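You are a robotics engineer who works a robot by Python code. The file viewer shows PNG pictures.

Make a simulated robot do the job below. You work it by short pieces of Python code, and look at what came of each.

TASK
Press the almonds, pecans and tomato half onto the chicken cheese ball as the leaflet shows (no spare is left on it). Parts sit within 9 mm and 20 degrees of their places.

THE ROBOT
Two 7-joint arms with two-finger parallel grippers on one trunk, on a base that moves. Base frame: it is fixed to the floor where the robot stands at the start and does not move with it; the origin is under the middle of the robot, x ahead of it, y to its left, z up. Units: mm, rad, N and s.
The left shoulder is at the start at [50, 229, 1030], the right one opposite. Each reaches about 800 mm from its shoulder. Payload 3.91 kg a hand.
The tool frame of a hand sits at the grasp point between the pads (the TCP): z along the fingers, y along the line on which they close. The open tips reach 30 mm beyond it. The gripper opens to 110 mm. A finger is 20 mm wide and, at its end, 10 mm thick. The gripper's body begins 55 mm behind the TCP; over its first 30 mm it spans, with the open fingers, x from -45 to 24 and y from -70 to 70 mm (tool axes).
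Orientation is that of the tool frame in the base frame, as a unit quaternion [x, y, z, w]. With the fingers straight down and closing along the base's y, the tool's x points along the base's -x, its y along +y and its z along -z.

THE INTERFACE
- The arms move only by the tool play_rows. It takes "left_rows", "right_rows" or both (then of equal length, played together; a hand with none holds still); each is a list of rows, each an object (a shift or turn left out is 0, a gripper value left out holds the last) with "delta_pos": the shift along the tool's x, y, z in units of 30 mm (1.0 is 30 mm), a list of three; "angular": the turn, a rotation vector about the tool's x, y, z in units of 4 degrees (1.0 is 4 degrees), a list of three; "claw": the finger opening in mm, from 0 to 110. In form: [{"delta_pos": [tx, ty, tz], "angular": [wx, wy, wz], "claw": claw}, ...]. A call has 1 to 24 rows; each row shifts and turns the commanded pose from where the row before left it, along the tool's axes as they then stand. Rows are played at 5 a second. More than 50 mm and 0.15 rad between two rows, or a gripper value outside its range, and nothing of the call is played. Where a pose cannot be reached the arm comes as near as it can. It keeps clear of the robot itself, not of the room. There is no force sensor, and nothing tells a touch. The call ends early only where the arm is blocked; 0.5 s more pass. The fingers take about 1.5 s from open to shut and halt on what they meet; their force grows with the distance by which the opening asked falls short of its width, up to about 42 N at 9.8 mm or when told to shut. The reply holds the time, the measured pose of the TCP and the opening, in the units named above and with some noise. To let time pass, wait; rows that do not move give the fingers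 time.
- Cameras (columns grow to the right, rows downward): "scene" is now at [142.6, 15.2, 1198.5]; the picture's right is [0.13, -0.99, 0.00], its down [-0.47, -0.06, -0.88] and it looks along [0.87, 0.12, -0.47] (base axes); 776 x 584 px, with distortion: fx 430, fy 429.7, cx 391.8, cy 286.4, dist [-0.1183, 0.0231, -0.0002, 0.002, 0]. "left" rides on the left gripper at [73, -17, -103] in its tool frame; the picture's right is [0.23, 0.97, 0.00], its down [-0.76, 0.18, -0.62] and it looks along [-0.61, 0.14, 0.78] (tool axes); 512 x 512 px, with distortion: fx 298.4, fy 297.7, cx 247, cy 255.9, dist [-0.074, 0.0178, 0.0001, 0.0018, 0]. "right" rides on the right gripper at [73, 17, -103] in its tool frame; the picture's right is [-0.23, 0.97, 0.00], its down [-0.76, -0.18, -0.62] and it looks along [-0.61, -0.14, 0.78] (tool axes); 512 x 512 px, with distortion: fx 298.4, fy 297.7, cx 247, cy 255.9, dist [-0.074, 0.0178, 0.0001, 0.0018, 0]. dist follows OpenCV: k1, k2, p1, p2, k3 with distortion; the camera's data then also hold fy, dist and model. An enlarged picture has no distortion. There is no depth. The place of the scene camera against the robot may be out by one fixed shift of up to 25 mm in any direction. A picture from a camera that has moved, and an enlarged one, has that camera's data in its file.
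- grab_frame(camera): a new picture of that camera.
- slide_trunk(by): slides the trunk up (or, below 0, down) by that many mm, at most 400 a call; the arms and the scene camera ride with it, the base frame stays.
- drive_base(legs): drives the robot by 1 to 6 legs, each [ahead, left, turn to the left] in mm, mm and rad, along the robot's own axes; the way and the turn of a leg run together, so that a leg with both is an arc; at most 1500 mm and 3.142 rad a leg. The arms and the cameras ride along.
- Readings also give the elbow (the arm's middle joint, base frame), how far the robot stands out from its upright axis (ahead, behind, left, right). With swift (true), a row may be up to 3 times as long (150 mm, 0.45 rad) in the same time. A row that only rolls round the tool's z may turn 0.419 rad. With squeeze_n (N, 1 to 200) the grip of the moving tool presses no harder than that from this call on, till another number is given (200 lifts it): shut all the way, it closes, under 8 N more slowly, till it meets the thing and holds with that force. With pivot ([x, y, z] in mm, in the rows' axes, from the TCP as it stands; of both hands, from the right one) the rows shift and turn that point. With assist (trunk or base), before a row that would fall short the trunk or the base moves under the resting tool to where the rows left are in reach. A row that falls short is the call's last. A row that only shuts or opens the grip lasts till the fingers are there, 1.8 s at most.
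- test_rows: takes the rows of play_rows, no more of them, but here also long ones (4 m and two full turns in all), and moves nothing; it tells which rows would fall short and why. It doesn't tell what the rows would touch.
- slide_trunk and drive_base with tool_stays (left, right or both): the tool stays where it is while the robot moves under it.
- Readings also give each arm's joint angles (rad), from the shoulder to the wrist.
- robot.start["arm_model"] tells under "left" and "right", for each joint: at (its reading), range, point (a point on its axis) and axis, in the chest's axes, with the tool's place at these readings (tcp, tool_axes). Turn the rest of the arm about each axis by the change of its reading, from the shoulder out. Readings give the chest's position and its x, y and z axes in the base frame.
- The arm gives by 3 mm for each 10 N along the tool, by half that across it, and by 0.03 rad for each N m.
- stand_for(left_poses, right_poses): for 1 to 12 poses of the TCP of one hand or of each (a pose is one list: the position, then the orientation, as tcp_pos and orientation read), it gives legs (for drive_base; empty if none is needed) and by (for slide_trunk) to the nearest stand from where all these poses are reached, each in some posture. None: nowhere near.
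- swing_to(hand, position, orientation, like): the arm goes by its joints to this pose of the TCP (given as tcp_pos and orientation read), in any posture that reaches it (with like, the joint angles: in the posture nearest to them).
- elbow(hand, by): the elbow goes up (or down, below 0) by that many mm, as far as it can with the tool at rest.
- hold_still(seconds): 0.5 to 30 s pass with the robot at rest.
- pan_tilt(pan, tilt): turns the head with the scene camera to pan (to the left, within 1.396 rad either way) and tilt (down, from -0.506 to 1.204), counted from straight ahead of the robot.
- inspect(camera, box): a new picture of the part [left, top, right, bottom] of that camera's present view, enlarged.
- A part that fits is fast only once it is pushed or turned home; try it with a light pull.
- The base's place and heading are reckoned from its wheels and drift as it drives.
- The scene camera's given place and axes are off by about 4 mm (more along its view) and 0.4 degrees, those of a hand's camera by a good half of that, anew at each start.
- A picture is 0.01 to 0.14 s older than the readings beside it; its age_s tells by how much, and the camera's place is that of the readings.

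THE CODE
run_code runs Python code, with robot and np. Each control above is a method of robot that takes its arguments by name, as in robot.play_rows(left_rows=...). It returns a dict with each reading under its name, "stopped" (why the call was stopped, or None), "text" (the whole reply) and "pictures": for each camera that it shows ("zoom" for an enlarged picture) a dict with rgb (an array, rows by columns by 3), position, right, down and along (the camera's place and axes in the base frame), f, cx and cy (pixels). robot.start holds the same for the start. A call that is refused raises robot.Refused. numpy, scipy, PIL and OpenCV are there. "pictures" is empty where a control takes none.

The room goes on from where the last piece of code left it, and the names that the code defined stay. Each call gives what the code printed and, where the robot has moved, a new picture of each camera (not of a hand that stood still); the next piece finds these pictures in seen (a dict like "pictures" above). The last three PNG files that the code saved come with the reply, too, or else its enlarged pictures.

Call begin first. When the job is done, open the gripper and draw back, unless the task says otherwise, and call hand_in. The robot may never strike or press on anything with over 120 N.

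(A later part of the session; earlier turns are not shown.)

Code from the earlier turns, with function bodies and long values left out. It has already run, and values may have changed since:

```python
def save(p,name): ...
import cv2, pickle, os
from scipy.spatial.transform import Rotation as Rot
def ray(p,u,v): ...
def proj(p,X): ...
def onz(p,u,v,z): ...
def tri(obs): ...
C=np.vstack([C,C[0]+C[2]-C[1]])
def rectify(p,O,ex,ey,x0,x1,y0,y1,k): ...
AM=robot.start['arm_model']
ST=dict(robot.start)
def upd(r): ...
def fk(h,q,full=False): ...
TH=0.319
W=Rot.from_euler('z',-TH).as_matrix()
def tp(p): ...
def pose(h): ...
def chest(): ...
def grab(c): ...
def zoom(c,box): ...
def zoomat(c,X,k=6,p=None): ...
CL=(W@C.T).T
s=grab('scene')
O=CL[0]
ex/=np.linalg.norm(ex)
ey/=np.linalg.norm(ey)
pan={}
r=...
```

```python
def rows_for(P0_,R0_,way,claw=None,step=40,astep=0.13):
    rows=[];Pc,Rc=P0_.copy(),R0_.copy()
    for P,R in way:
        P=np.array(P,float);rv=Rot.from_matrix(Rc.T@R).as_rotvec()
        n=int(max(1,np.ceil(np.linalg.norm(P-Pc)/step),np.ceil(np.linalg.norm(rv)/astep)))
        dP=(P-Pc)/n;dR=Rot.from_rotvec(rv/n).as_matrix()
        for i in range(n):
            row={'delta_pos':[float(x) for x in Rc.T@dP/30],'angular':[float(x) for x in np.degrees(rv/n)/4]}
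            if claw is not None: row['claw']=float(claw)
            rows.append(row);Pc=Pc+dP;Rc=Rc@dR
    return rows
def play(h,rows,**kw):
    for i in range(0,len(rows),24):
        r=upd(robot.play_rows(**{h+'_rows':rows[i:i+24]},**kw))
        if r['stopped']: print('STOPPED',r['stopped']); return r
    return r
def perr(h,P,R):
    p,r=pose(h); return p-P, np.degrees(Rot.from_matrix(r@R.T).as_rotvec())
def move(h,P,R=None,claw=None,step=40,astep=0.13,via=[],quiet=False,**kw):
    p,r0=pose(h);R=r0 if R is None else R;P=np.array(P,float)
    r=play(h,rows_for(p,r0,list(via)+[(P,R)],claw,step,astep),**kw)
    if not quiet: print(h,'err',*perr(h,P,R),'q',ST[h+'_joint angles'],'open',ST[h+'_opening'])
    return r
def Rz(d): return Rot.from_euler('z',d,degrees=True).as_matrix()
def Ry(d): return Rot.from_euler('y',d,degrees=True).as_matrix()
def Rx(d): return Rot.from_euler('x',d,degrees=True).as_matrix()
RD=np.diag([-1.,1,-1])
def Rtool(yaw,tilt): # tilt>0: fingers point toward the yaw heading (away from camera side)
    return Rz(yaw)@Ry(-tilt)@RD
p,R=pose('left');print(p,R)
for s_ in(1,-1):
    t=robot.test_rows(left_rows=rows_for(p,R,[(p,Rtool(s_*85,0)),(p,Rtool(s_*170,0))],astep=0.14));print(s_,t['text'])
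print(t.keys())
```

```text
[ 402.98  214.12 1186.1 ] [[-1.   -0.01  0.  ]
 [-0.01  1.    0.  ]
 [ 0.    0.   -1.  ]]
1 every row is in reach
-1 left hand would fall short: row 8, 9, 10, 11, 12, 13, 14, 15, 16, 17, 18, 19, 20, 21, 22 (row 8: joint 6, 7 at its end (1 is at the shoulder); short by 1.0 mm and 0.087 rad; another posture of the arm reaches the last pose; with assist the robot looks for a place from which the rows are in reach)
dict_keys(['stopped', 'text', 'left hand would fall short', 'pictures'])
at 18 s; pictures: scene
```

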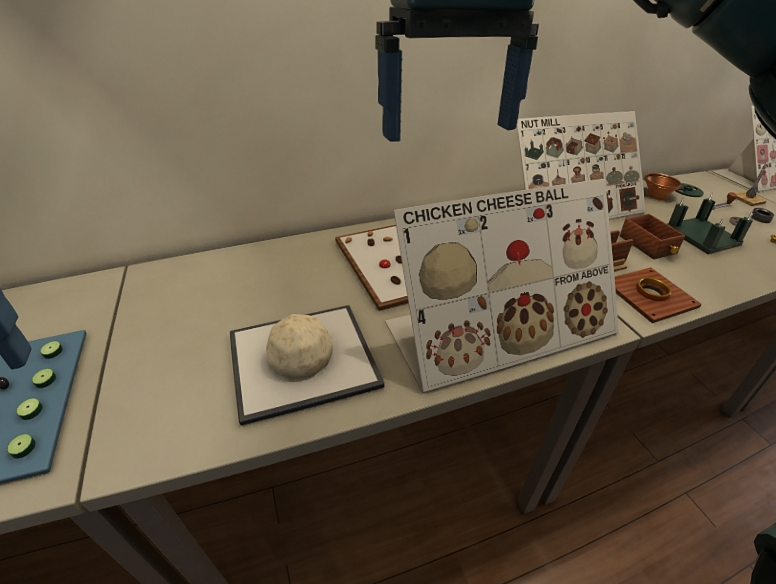

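```python
p,R=pose('left')
move('left',p,Rtool(195,0),via=[(p,Rtool(90,0))])
b1=grab('left')
move('left',p+[0,80,-150],Rtool(215,0))
b2=grab('left');save(b1,'a.png');save(b2,'b.png')
print(ST['text'])
```

```text
left err [0.13 0.06 0.4 ] [0.12 0.11 0.08] q [2.063, 0.892, -1.691, 1.916, -1.192, 1.716, 1.293] open 110.2
left err [ 0.54  0.39 -1.4 ] [-0.23 -0.03 -0.04] q [1.827, 1.147, -1.887, 2.011, -1.508, 1.447, 1.45] open 110.2
time_s: 25.2
left_tcp_pos: [290.8, 406.2, 1034.7]
left_orientation: [0.894, 0.448, 0.0, 0.002]
left_opening: 110.2
left_joint angles: [1.827, 1.147, -1.887, 2.011, -1.508, 1.447, 1.45]
left_elbow: [22.6, 539.9, 1259.9]
right_tcp_pos: [537.3, -55.7, 1275.0]
right_orientation: [-0.16, 0.987, 0.001, 0.0]
right_opening: 110.0
right_joint angles: [1.976, 0.644, -1.424, 1.346, -1.319, 2.014, -2.36]
right_elbow: [399.2, -285.2, 1332.4]
left joints allow a turn about the tool's z of: [4.363, -1.571]
trunk travel left (down, up): [-448.0, 55.0]
robot x, y, heading: [-1.5, 2.3, 0.323]
stands out: [540.0, 295.0, 571.0, 466.0]
chest position: [-0.6, 0.5, 1226.7]
chest axes: [[0.9482, 0.3177, -0.0001], [-0.3177, 0.9482, 0.0001], [0.0001, -0.0001, 1.0]]
head pan, tilt: [-0.353, 0.649]
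at 25 s; pictures: scene, left, a.png, b.png
```

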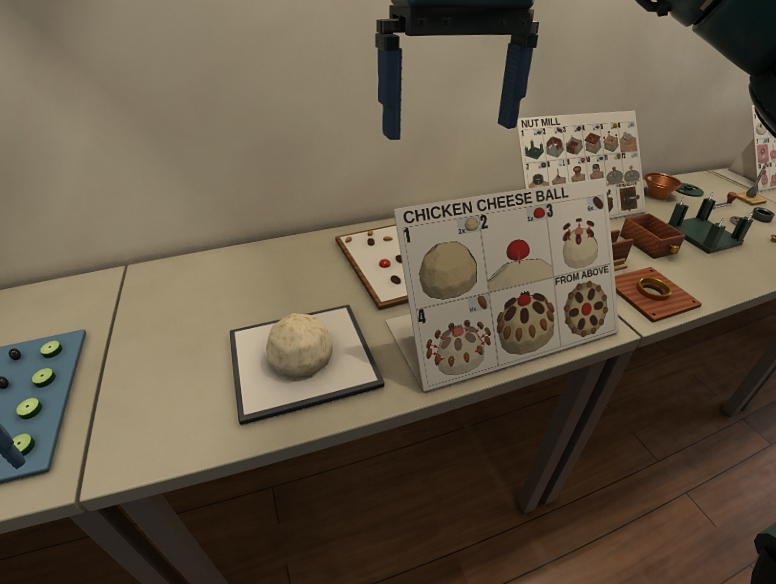

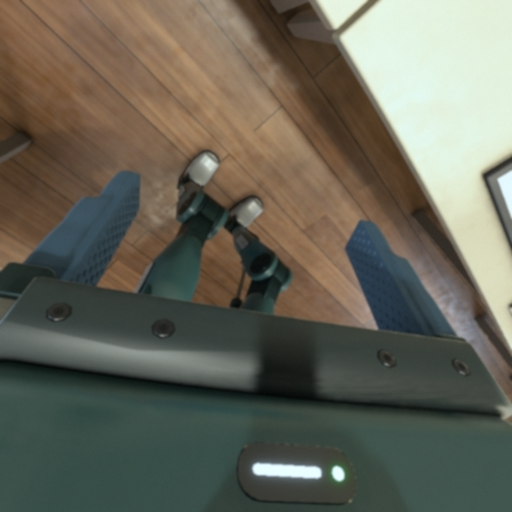

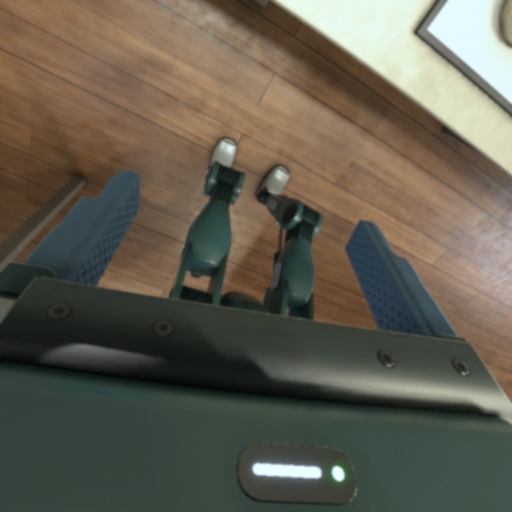

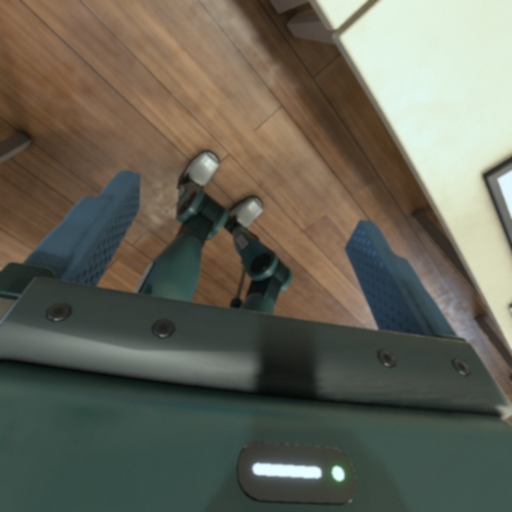

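```python
def bpose(P,R): return [float(x) for x in W.T@np.array(P,float)]+[float(x) for x in Rot.from_matrix(W.T@R).as_quat()]
for P,R in [([850,-300,850],Rtool(0,0)),([950,-300,850],Rtool(0,0)),([1030,-300,850],Rtool(0,0)),([1030,-550,850],Rtool(0,0)),([1030,-400,850],Rtool(0,30))]:
    for h in('left','right'):
        r=robot.stand_for(**{h+'_poses':[bpose(P,R)]}); print(P,h,r['text'].replace('\n',' | '))
p,R=pose('left')
t=robot.test_rows(left_rows=rows_for(p,R,[([380,400,1060],Rtool(240,35))]));print(t['text'])
```

```text
[850, -300, 850] left legs: [[375.0, -300.0, 0.0]] | by: -100.0
[850, -300, 850] right legs: [[375.0, -75.0, 0.0]] | by: -100.0
[950, -300, 850] left legs: [[300.0, -150.0, 0.0], [0.0, 0.0, -1.047]] | by: -100.0
[950, -300, 850] right legs: [[300.0, -150.0, 0.0], [0.0, 0.0, 0.524]] | by: -200.0
[1030, -300, 850] left legs: [[300.0, -300.0, 0.0], [0.0, 0.0, -1.047]] | by: -200.0
[1030, -300, 850] right legs: [[300.0, -225.0, 0.0], [0.0, 0.0, 1.047]] | by: -200.0
[1030, -550, 850] left legs: [[300.0, -450.0, 0.0], [0.0, 0.0, -1.571]] | by: -200.0
[1030, -550, 850] right legs: [[300.0, -450.0, 0.0], [0.0, 0.0, 1.047]] | by: -200.0
[1030, -400, 850] left legs: [[300.0, -450.0, 0.0], [0.0, 0.0, -0.524]] | by: -200.0
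[1030, -400, 850] right legs: [[300.0, -225.0, 0.0], [0.0, 0.0, 0.524]] | by: -100.0
every row is in reach
at 25 s; pictures: scene
```

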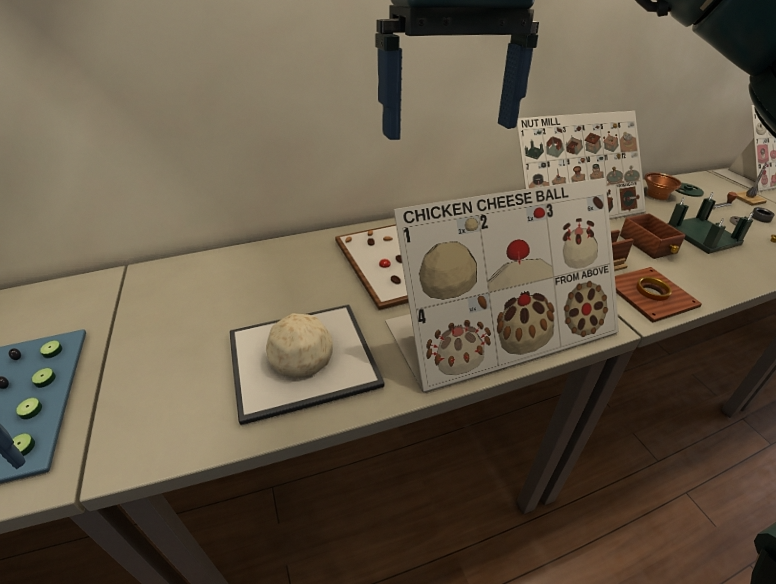

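```python
move('left',[380,400,1060],Rtool(240,35))
b3=grab('left')
img=b3['rgb'].copy()
for zz in(800,1000,1200):
  for u in(0,100,200):
    for v in(0,):
        a=proj(b3,[u,v,zz])[0];cv2.circle(img,(int(a[0]),int(a[1])),3,(255,0,0),-1);cv2.putText(img,f'{u},{zz}',(int(a[0]),int(a[1])),0,0.35,(255,255,0))
save(cv2.resize(img,None,fx=2,fy=2),'a.png')
```

```text
left err [-0.07 -1.23 -0.7 ] [-0.01 -0.24  0.22] q [1.759, 1.346, -1.834, 1.538, -0.951, 1.695, 1.244] open 110.2
at 27 s; pictures: scene, left, a.png
```

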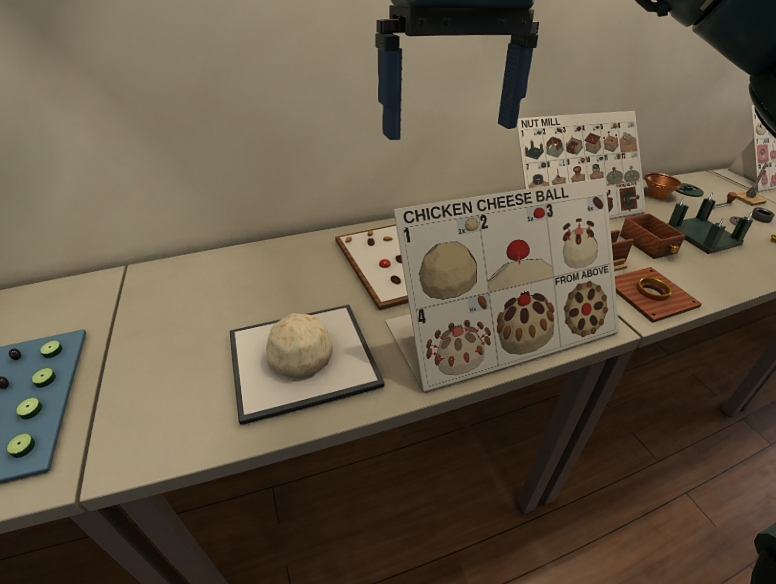

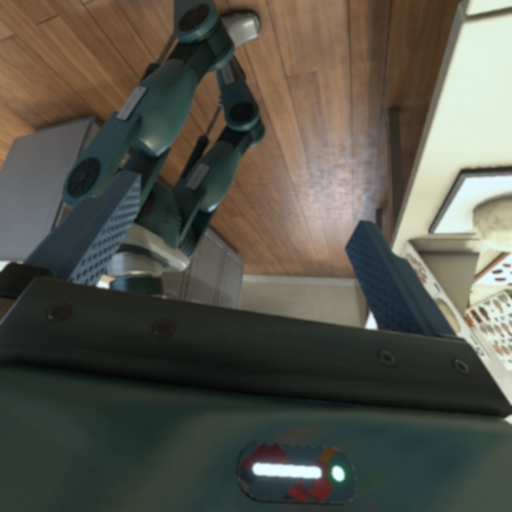

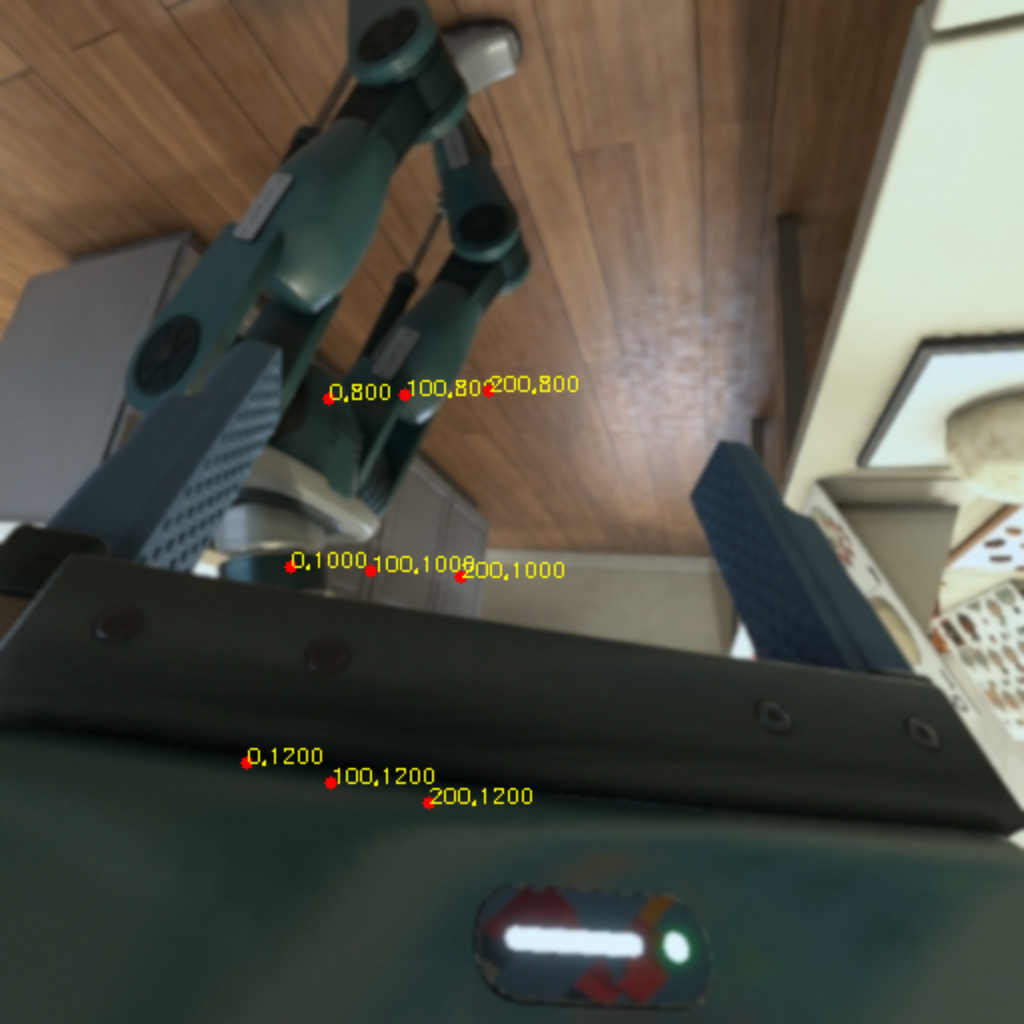

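```python
move('left',[400,250,1200],Rtool(0,0),via=[([400,300,1150],Rtool(180,0)),([400,250,1200],Rtool(90,0))])
r=upd(robot.drive_base(legs=[[300,0,0]]));print(r['text'])
upd(robot.pan_tilt(pan=-0.35,tilt=0.8))
print(pose('right'),chest())
```

```text
left err [-0.85  0.98 -1.4 ] [ 0.24  0.08 -0.45] q [1.913, 0.981, -1.463, 1.909, -1.25, 1.874, -2.164] open 110.2
time_s: 37.0
left_tcp_pos: [585.8, 457.5, 1199.7]
left_orientation: [-0.16, 0.987, 0.001, -0.001]
left_opening: 110.2
left_joint angles: [1.913, 0.981, -1.461, 1.909, -1.25, 1.874, -2.161]
left_elbow: [348.6, 618.6, 1294.7]
right_tcp_pos: [824.9, 41.5, 1274.8]
right_orientation: [-0.163, 0.987, 0.0, 0.0]
right_opening: 110.0
right_joint angles: [1.972, 0.648, -1.424, 1.353, -1.321, 2.011, -2.358]
right_elbow: [691.0, -191.8, 1332.7]
trunk travel left (down, up): [-449.0, 54.0]
robot x, y, heading: [287.7, 92.2, 0.33]
stands out: [541.0, 295.0, 540.0, 467.0]
chest position: [286.5, 94.0, 1229.6]
chest axes: [[0.9464, 0.3229, -0.0005], [-0.3229, 0.9464, 0.0], [0.0004, 0.0001, 1.0]]
head pan, tilt: [-0.353, 0.649]
(array([ 796.36, -219.42, 1275.  ]), array([[-1.  , -0.01,  0.  ],
       [-0.01,  1.  ,  0.  ],
       [ 0.  ,  0.  , -1.  ]])) (array([ 301.53,   -0.59, 1229.6 ]), array([[ 1.  , -0.01,  0.  ],
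       [ 0.01,  1.  ,  0.  ],
       [ 0.  ,  0.  ,  1.  ]]))
at 38 s; pictures: scene, right, left
```

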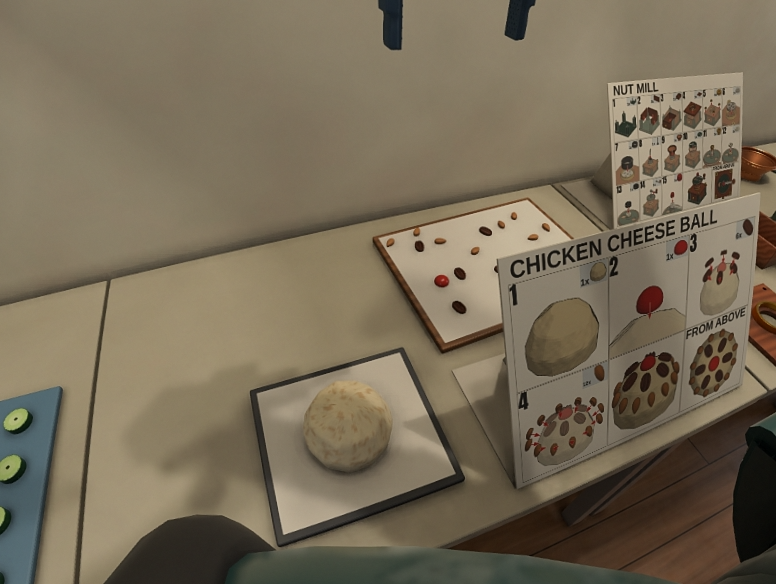

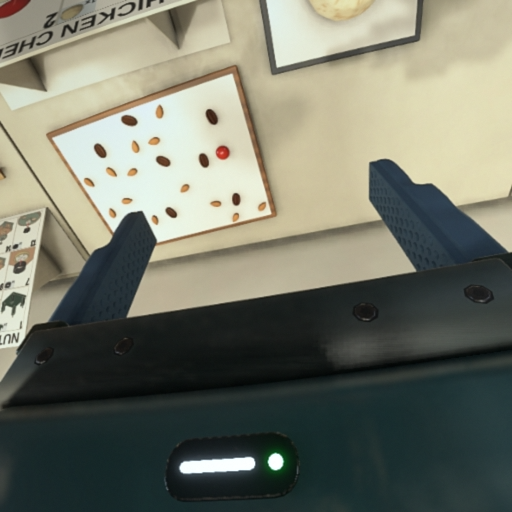

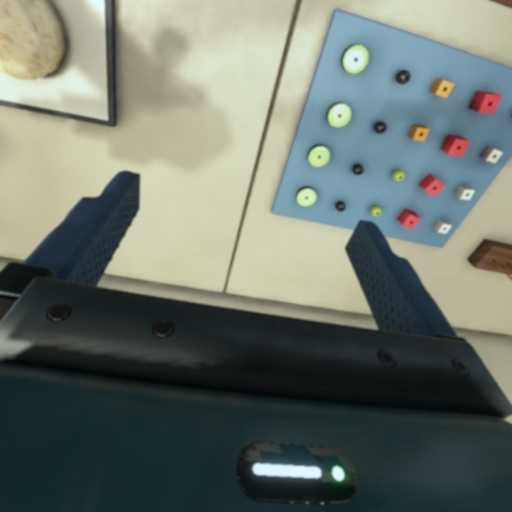

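```python
OB={}
OB['r1']=grab('right');OB['r1z']=zoom('right',[40,40,290,290])
OB['s3']=grab('scene');OB['s3ball']=zoom('scene',[270,365,430,485]);OB['s3board']=zoom('scene',[365,190,595,360])
move('right',[850,-380,1230],Rtool(0,5))
OB['r2']=grab('right');OB['r2z']=zoom('right',[110,10,400,300])
save(cv2.resize(OB['r1z']['rgb'],None,fx=2,fy=2,interpolation=cv2.INTER_CUBIC),'a.png');save(cv2.resize(OB['r2z']['rgb'],None,fx=2,fy=2,interpolation=cv2.INTER_CUBIC),'b.png');save(OB['s3ball'],'c.png')
```

```text
right err [-2.44 -0.4   1.2 ] [0.13 0.1  0.28] q [2.009, 0.848, -1.674, 1.133, -1.428, 1.817, -2.845] open 110.0
at 40 s; pictures: scene, right, a.png, b.png, c.png
```

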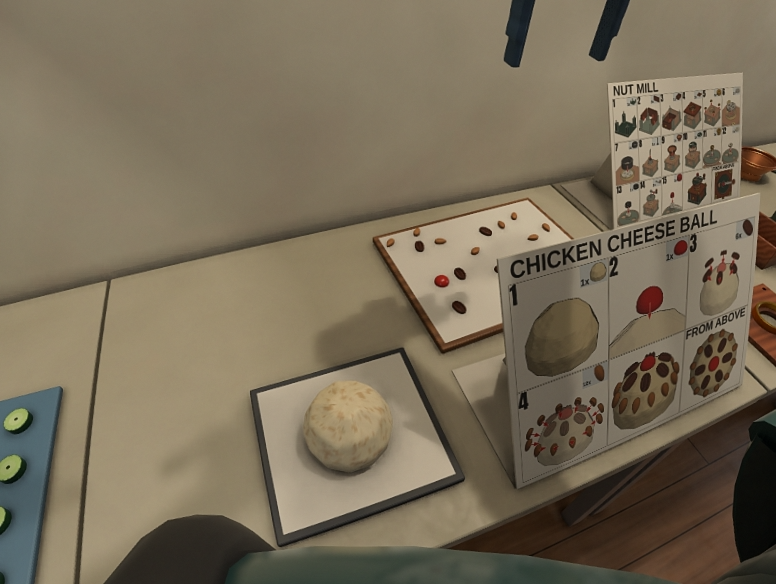

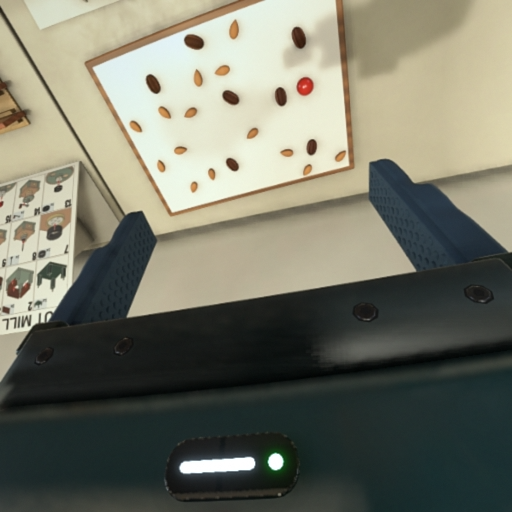

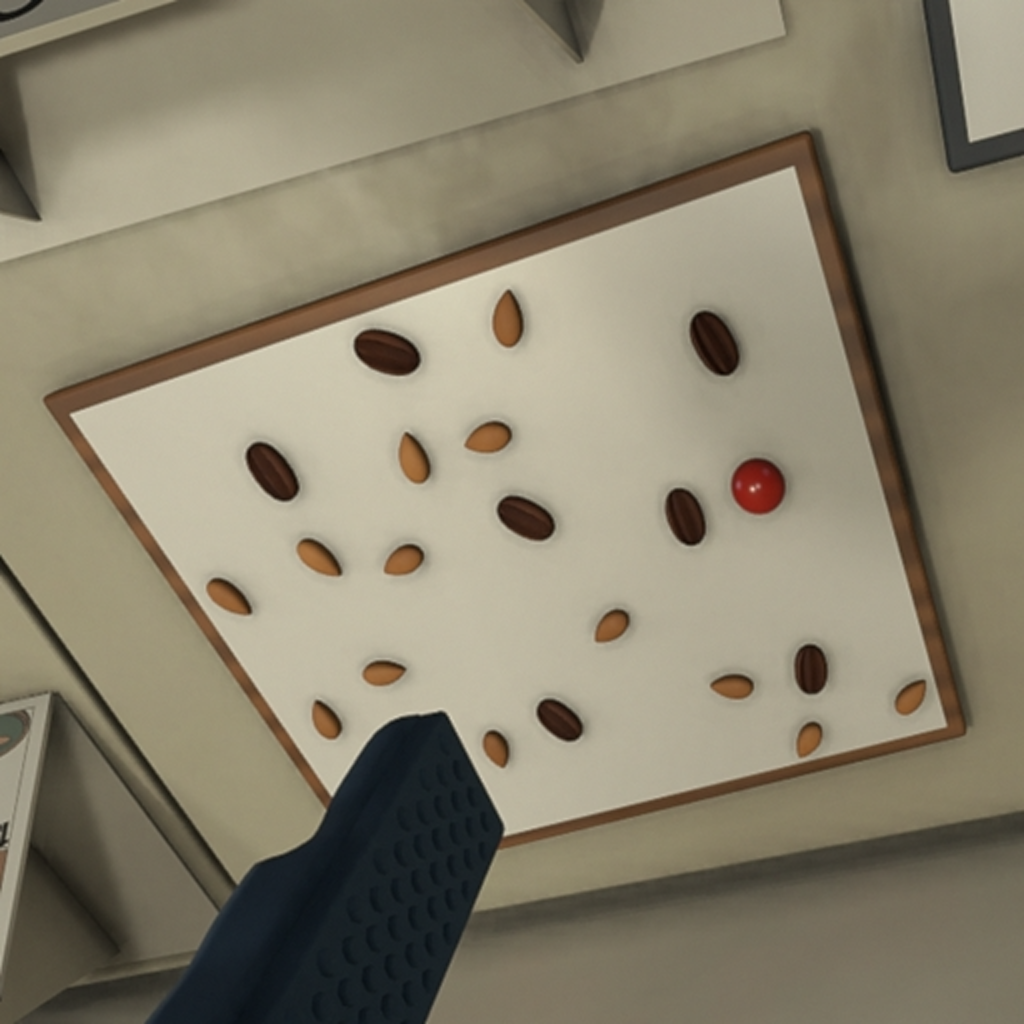

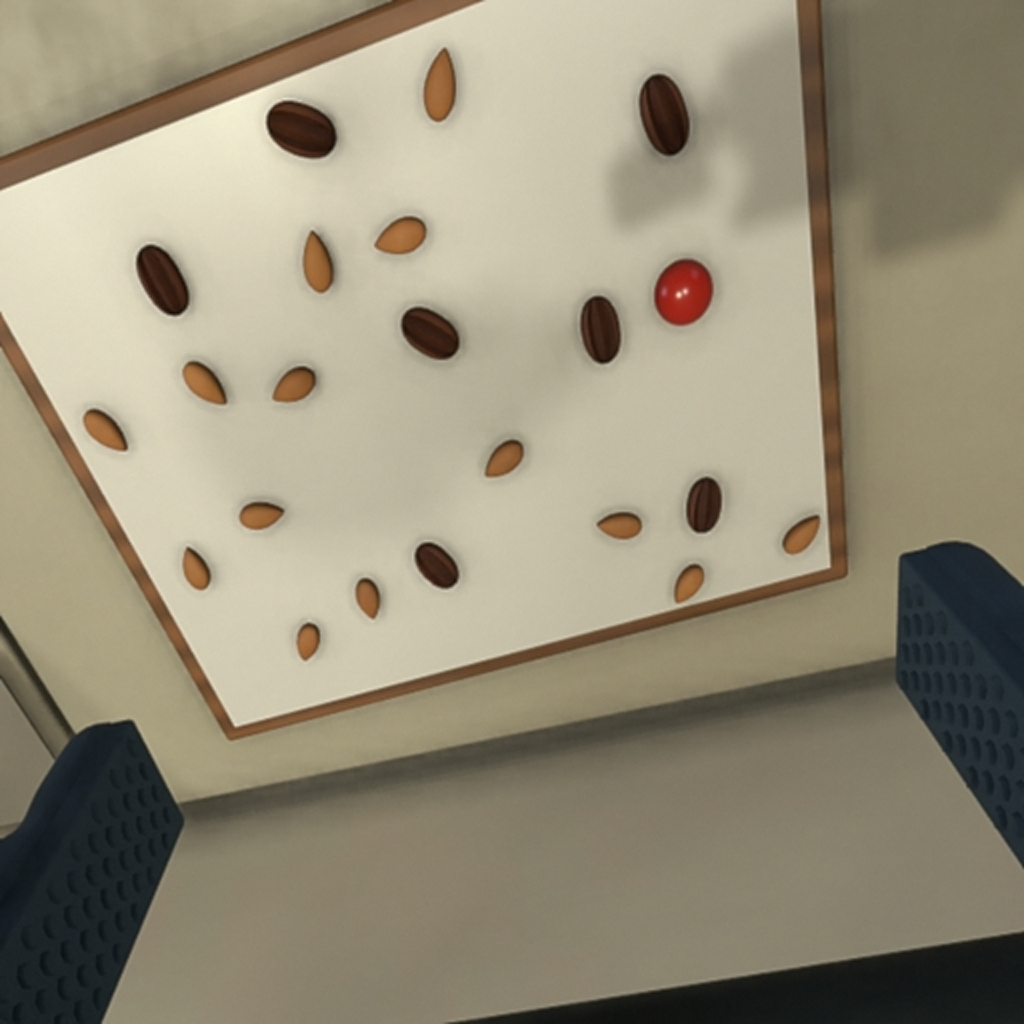

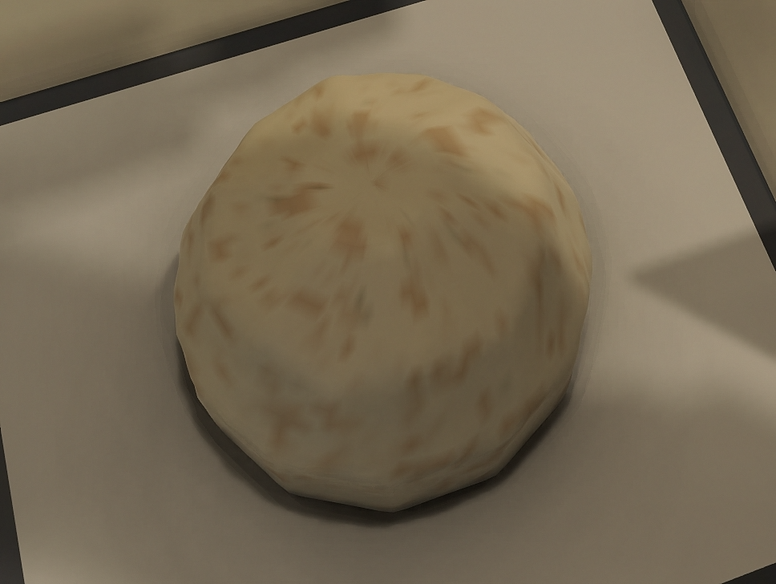

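```python
a,b=OB['r1z'],OB['r2z']
for n,p1,p2 in [('paper BL',(946,727),(830,567)),('board BL',(966,735),(847,575)),('tomato',(758,486),(683,292)),('pecan',(386,352),(301,129)),('alm',(229,596),(105,429))]:
    print(n,*tri([(a,p1[0]/2,p1[1]/2),(b,p2[0]/2,p2[1]/2)]))
save(OB['s3board'],'b.png')
def plan_view(p,z,u0,u1,v0,v1,k):
    # image up = +u, image right = -v
    return rectify(p,np.array([u1,v1,z]),np.array([0,-1.,0]),np.array([-1.,0,0]),0,v1-v0,0,u1-u0,k)
def grid(img,u0,u1,v0,v1,k,s=50):
    img=img.copy()
    for u in np.arange(np.ceil(u0/s)*s,u1,s):
        y=int((u1-u)*k);cv2.line(img,(0,y),(img.shape[1],y),(0,120,255),1);cv2.putText(img,str(int(u)),(2,y-2),0,0.45,(255,255,0))
    for v in np.arange(np.ceil(v0/s)*s,v1,s):
        x=int((v1-v)*k);cv2.line(img,(x,0),(x,img.shape[0]),(0,120,255),1);cv2.putText(img,str(int(v)),(x+2,12),0,0.45,(255,255,0))
    return img
save(grid(plan_view(OB['r1'],820,600,1150,-750,50,1.5),600,1150,-750,50,1.5),'a.png')
save(grid(plan_view(OB['s3'],820,450,1150,-750,150,1.3),450,1150,-750,150,1.3),'c.png')
```

```text
paper BL [1054.86 -225.09  820.55] [0.08738623283899033, 0.08738623283905181]
board BL [1063.68 -215.06  817.99] [0.1522170474938128, 0.15221704749389395]
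tomato [ 902.2  -291.71  820.43] [0.04200304925742438, 0.04200304925742494]
pecan [ 806.73 -439.33  822.05] [0.17740113031110216, 0.17740113031107513]
alm [ 897.61 -574.31  819.84] [0.3504986586862408, 0.35049865868593033]
at 40 s; pictures: b.png, a.png, c.png
```

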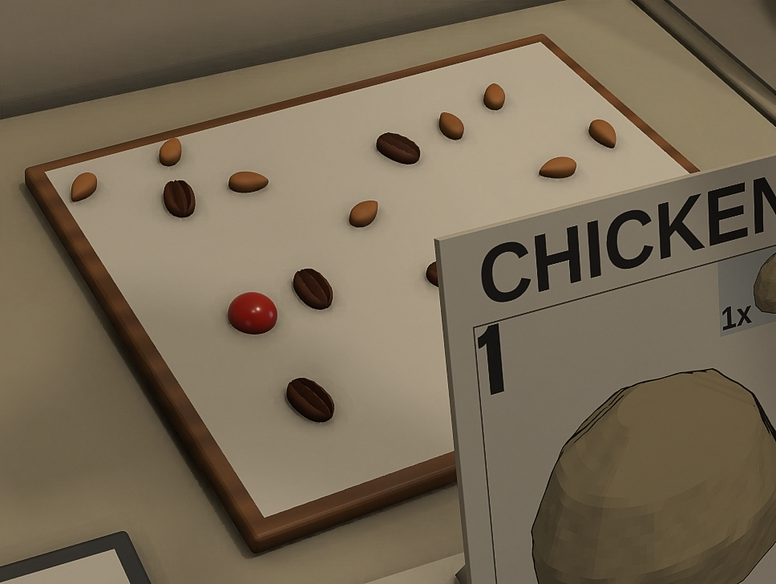

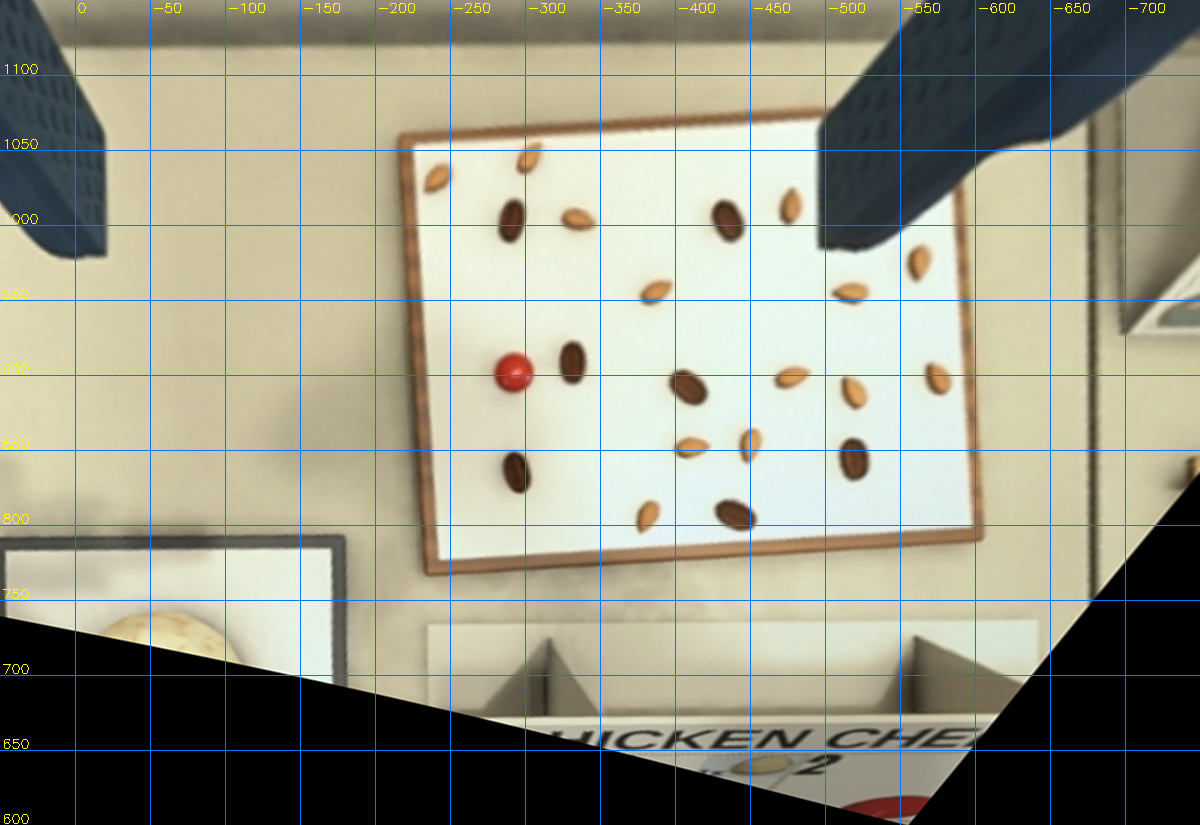

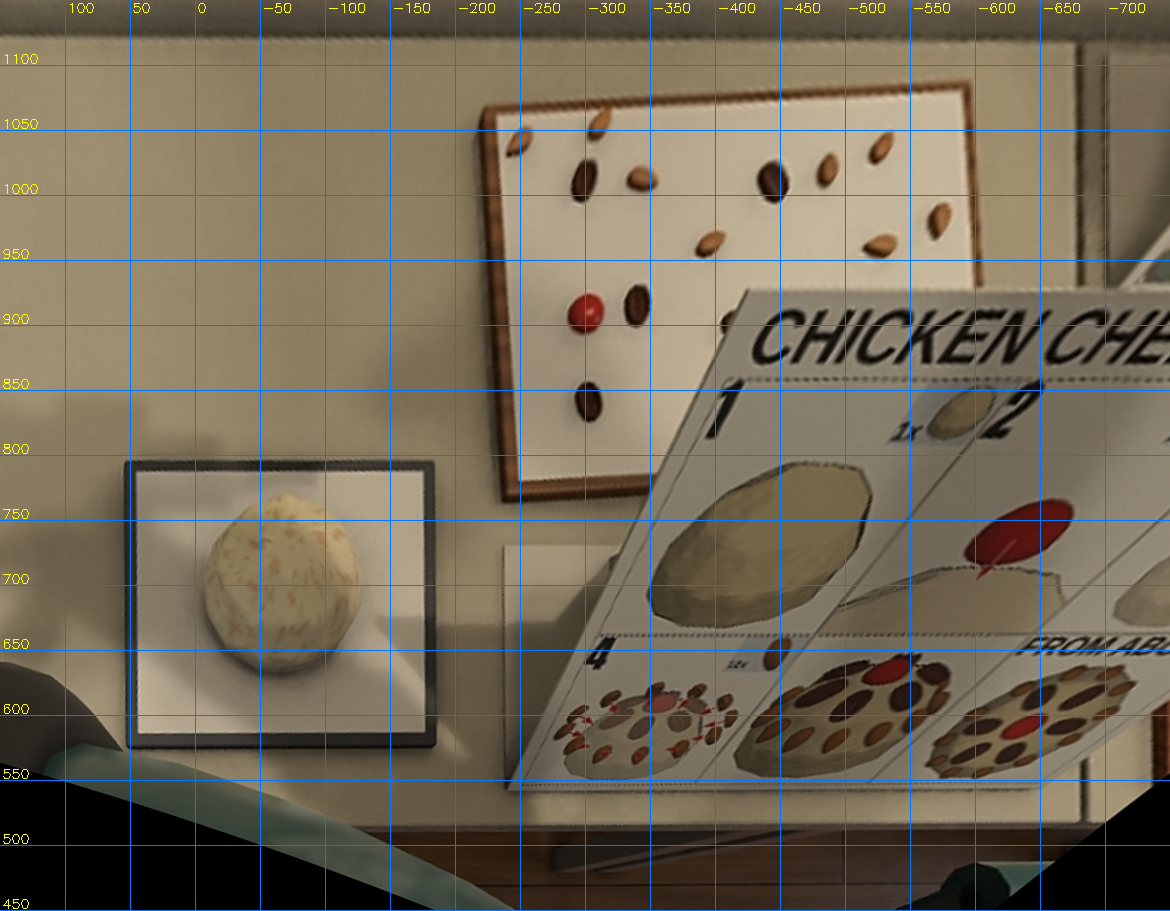

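```python
upd(robot.pan_tilt(pan=0.5,tilt=0.25))
G=[]
for yaw in (35,125):
    move('left',[780,230,1230],Rtool(yaw,0),claw=14)
    p,R=pose('left')
    s=grab('scene')
    z=zoomat('scene',p+[0,0,100],k=1.7,p=s)
    ax=R[:,1] if yaw==35 else R[:,0]
    img=rectify(z,p+np.array([0,0,270.])-ax*130,ax,np.array([0,0,-1.]),0,260,0,320,3)
    img=np.clip(img*1.8,0,255).astype(np.uint8)
    for x in range(-125,130,25):
        X=int((x+130)*3);cv2.line(img,(X,0),(X,960),(0,120,255),1);cv2.putText(img,str(x),(X+2,12),0,0.45,(255,255,0))
    for zz in range(-25,270,25):
        Y=int((270-zz)*3);cv2.line(img,(0,Y),(780,Y),(0,120,255),1);cv2.putText(img,str(zz),(2,Y-2),0,0.45,(255,255,0))
    G.append(img);print(s['position'],p)
    fz=zoomat('scene',p+R[:,2]*5,k=6,p=s);G.append(fz['rgb'])
save(np.hstack([G[0],G[2]]),'a.png');save(np.clip(np.hstack([G[1],G[3]])*1.8,0,255).astype(np.uint8),'b.png')
```

```text
left err [-1.13  0.46 -0.  ] [ 0.36 -0.06  0.21] q [1.988, 0.74, -1.569, 1.524, -1.272, 1.866, -1.71] open 14.6
[ 435.45   57.01 1426.1 ] [ 778.87  230.46 1230.  ]
left err [ 1.37 -0.58 -1.8 ] [-0.16 -0.02 -0.11] q [2.1, 0.728, -1.74, 1.506, -1.185, 1.782, -0.183] open 14.6
[ 435.32   56.95 1425.4 ] [ 781.37  229.42 1228.2 ]
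at 46 s; pictures: scene, left, a.png, b.png
```

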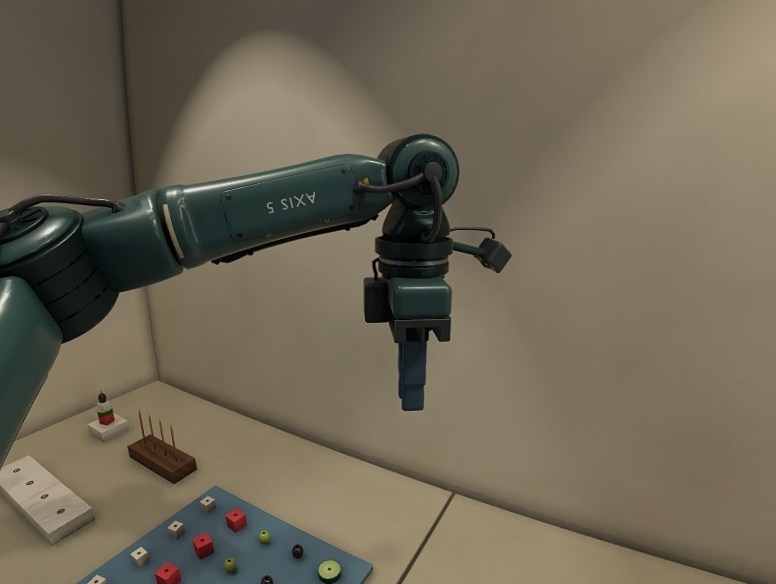

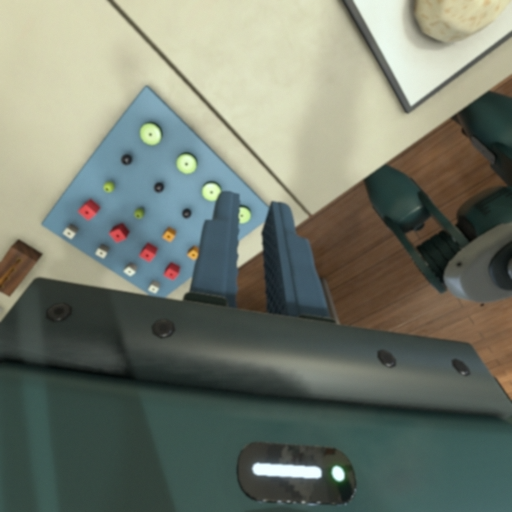

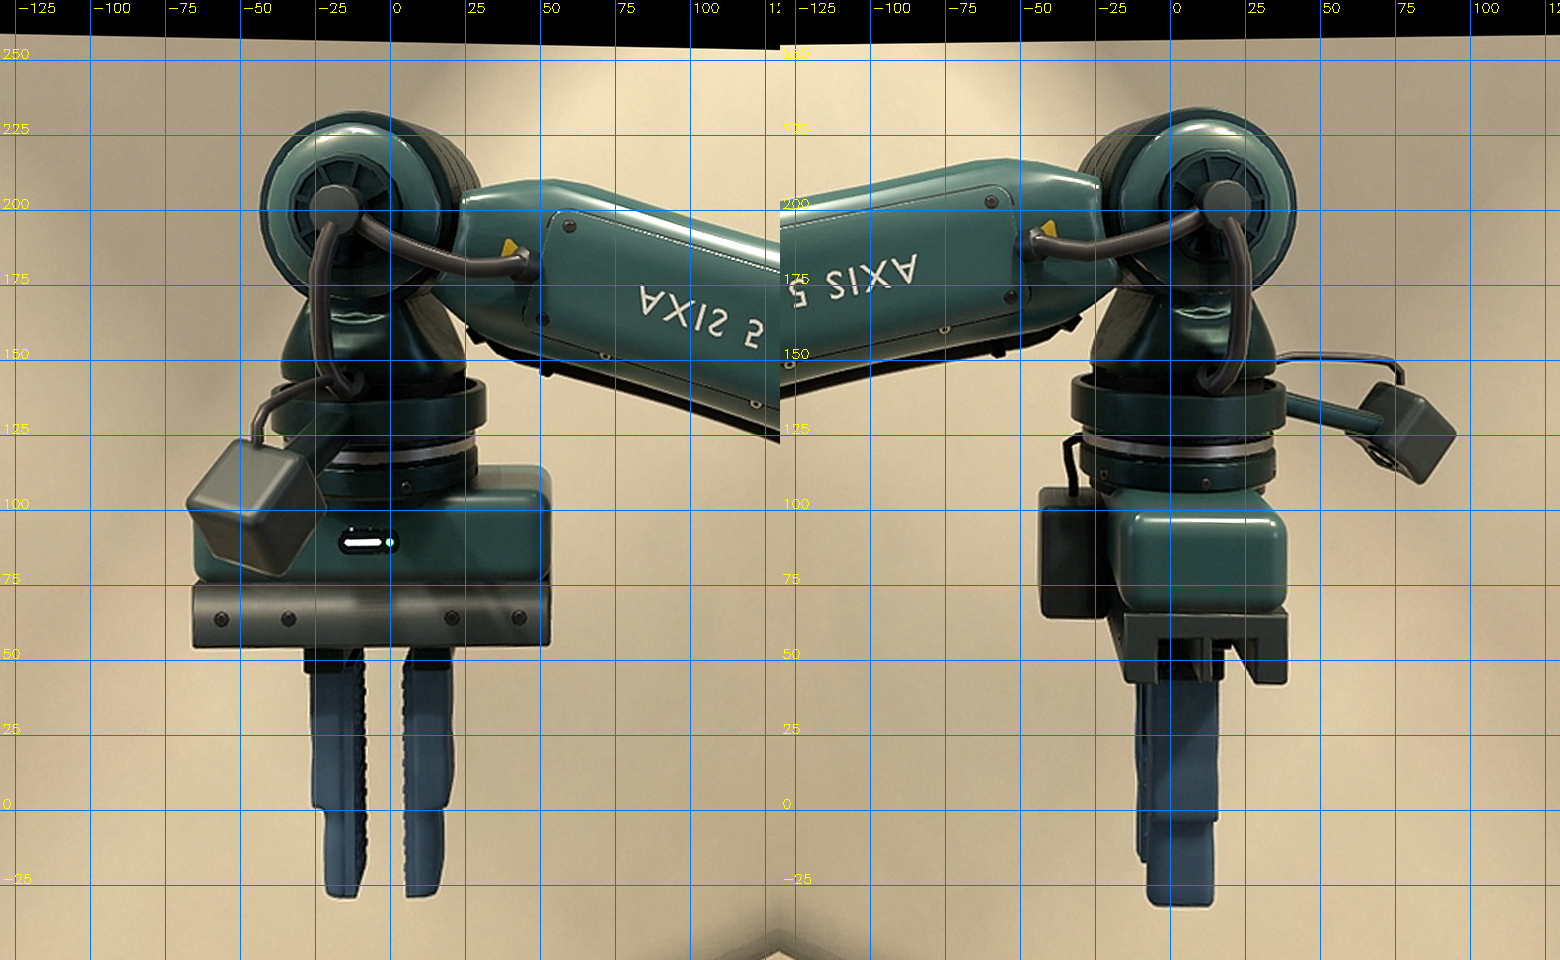

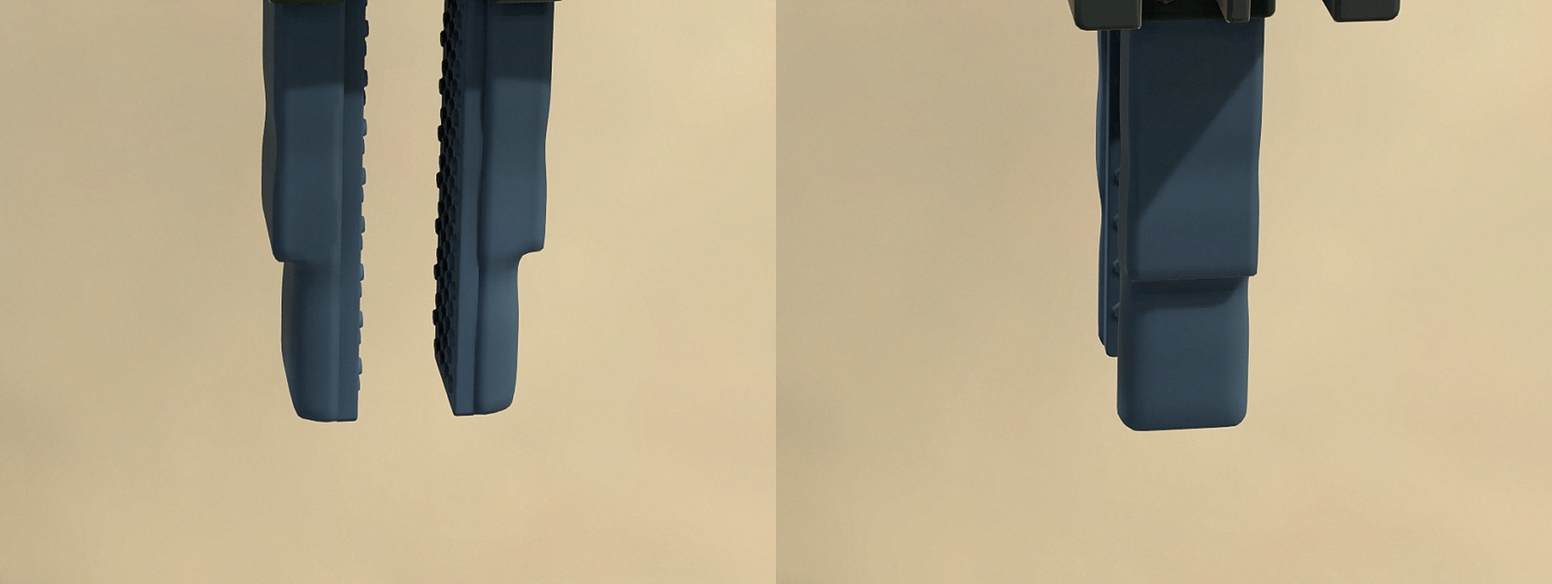

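```python
def boxpts(x0,x1,y0,y1,z0,z1,s=12):
    g=lambda a,b:np.linspace(a,b,max(2,int(np.ceil((b-a)/s))+1))
    X,Y,Z=np.meshgrid(g(x0,x1),g(y0,y1),g(z0,z1));P=np.stack([X,Y,Z],-1).reshape(-1,3)
    on=(np.isclose(P[:,0],x0)|np.isclose(P[:,0],x1)|np.isclose(P[:,1],y0)|np.isclose(P[:,1],y1)|np.isclose(P[:,2],z0)|np.isclose(P[:,2],z1))
    return P[on]
def handspheres(h):
    sy=1 if h=='right' else -1
    B=np.vstack([boxpts(-25,25,-62,62,-108,-55,20),boxpts(-46,-25,-35,35,-108,-55,20)])
    S=[np.c_[B,np.zeros(len(B))]]
    S.append([[0,0,-120,38],[0,0,-140,38],[0,0,-165,34],[0,0,-190,48],[80,sy*19,-112,22],[55,sy*13,-124,12],[70,sy*16,-135,14]])
    return np.vstack(S)
HS={h:handspheres(h) for h in('left','right')}
FING=np.c_[boxpts(-10,10,-22,22,-55,30,25),np.zeros(len(boxpts(-10,10,-22,22,-55,30,25)))]
ENV=dict(leafO=np.array([538.,-238.,808.]),leafT=np.array([692.,-238,1074.]),ball=np.array([685.,-65,845]),wall=1125.,tz=820.)
def dbox(P,lo,hi):
    d=np.maximum(lo-P,P-hi);return np.linalg.norm(np.maximum(d,0),axis=-1)+np.minimum(d.max(-1),0)
def envd(P):
    O=ENV['leafO'];e=ENV['leafT']-O;L=np.linalg.norm(e);e=e/L;n=np.array([e[2],0,-e[0]])
    Q=P-O;q=np.stack([Q@e,Q[:,1],Q@n],1)
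    d={}
    d['leaf']=dbox(q,np.array([0,-425,-2.]),np.array([L,0,8.]))
    # gussets: below the line from leaflet top region to u=730
    g=dbox(P,np.array([O[0],O[1]-330,800]),np.array([O[0]+190,O[1]-68,1040.]));d['gus']=np.maximum(g,-q[:,2])
    d['mill']=dbox(P,np.array([915,-1150,800]),np.array([1120,-692,1120.]))
    d['wall']=ENV['wall']-P[:,0]
    d['table']=dbox(P,np.array([515,-2000,770]),np.array([1120,2000,ENV['tz']]))
    d['ball']=np.linalg.norm(P-ENV['ball'],axis=1)-62
    return d
def armspheres(h,q,ch=None):
    c,A=ch or chest();P,R,pts,axs=fk(h,q,True);pts=pts@A.T+c;P=A@P+c;R=A@R
    S=[np.r_[pts[1]+(pts[3]-pts[1])*t,62] for t in np.linspace(0.0,1,9)]
    S+=[np.r_[pts[3]+(pts[5]-pts[3])*t,56-16*t] for t in np.linspace(0.1,1,10)]
    return np.array(S),P,R
def clear_hand(h,P,R,fingers=False):
    S=np.vstack([HS[h],FING]) if fingers else HS[h]
    d=envd(S[:,:3]@R.T+P);return {k:float((v-S[:,3]).min()) for k,v in d.items()}
def clear_arm(h,q,ch=None):
    S,P,R=armspheres(h,q,ch);d=envd(S[:,:3]);return {k:float((v-S[:,3]).min()) for k,v in d.items()}
def mn(d): k=min(d,key=d.get);return k,round(d[k],1)
def clr(h): return 'arm',mn(clear_arm(h,ST[h+'_joint angles'])),'hand',mn(clear_hand(h,*pose(h)))
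CAMT={'right':(np.array([73,17,-103.]),),'left':(np.array([73,-17,-103.]),)}
def camtool(h):
    p=grab(h);P,R=pose(h);return R.T@(p['position']-P),R.T@np.stack([p['right'],p['down'],p['along']],1)
CT={h:camtool(h) for h in('left','right')};print(CT)
def lookpose(h,X,R,d,px=(250,140)):
    c,M=CT[h];v=M@np.array([(px[0]-247)/298,(px[1]-256)/298,1]);v/=np.linalg.norm(v)
    return np.array(X,float)-R@(c+v*d)
move('left',[600,330,1150],Rtool(0,0),claw=110,via=[([700,280,1200],Rtool(60,0))])
upd(robot.pan_tilt(pan=-0.25,tilt=0.85))
B0=np.array([685,-65,865.])
R=Rtool(20,-17);P=lookpose('right',B0,R,290);print(P,clear_hand('right',P,R,True))
p,r=pose('right')
print(robot.test_rows(right_rows=rows_for(p,r,[([720,-100,1200],Rtool(20,0)),(P,R)],step=100,astep=0.3))['text'])
```

```text
{'left': (array([  72.33,  -18.74, -103.84]), array([[ 0.23, -0.76, -0.61],
       [ 0.97,  0.18,  0.14],
       [-0.  , -0.63,  0.78]])), 'right': (array([  72.67,   17.68, -103.35]), array([[-0.23, -0.76, -0.61],
       [ 0.97, -0.18, -0.14],
       [-0.  , -0.62,  0.78]]))}
left err [-0.14  1.6   2.  ] [-0.17 -0.32 -0.45] q [1.941, 1.459, -1.513, 2.278, -1.257, 1.857, -2.293] open 109.8
[ 722.78  -52.11 1034.42] {'leaf': 132.770527888243, 'gus': 200.6433306561756, 'mill': 605.8081113014889, 'wall': 302.01678700205173, 'table': 182.81046457256264, 'ball': 100.97773012798325}
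every row is in reach
at 51 s; pictures: scene, left
```

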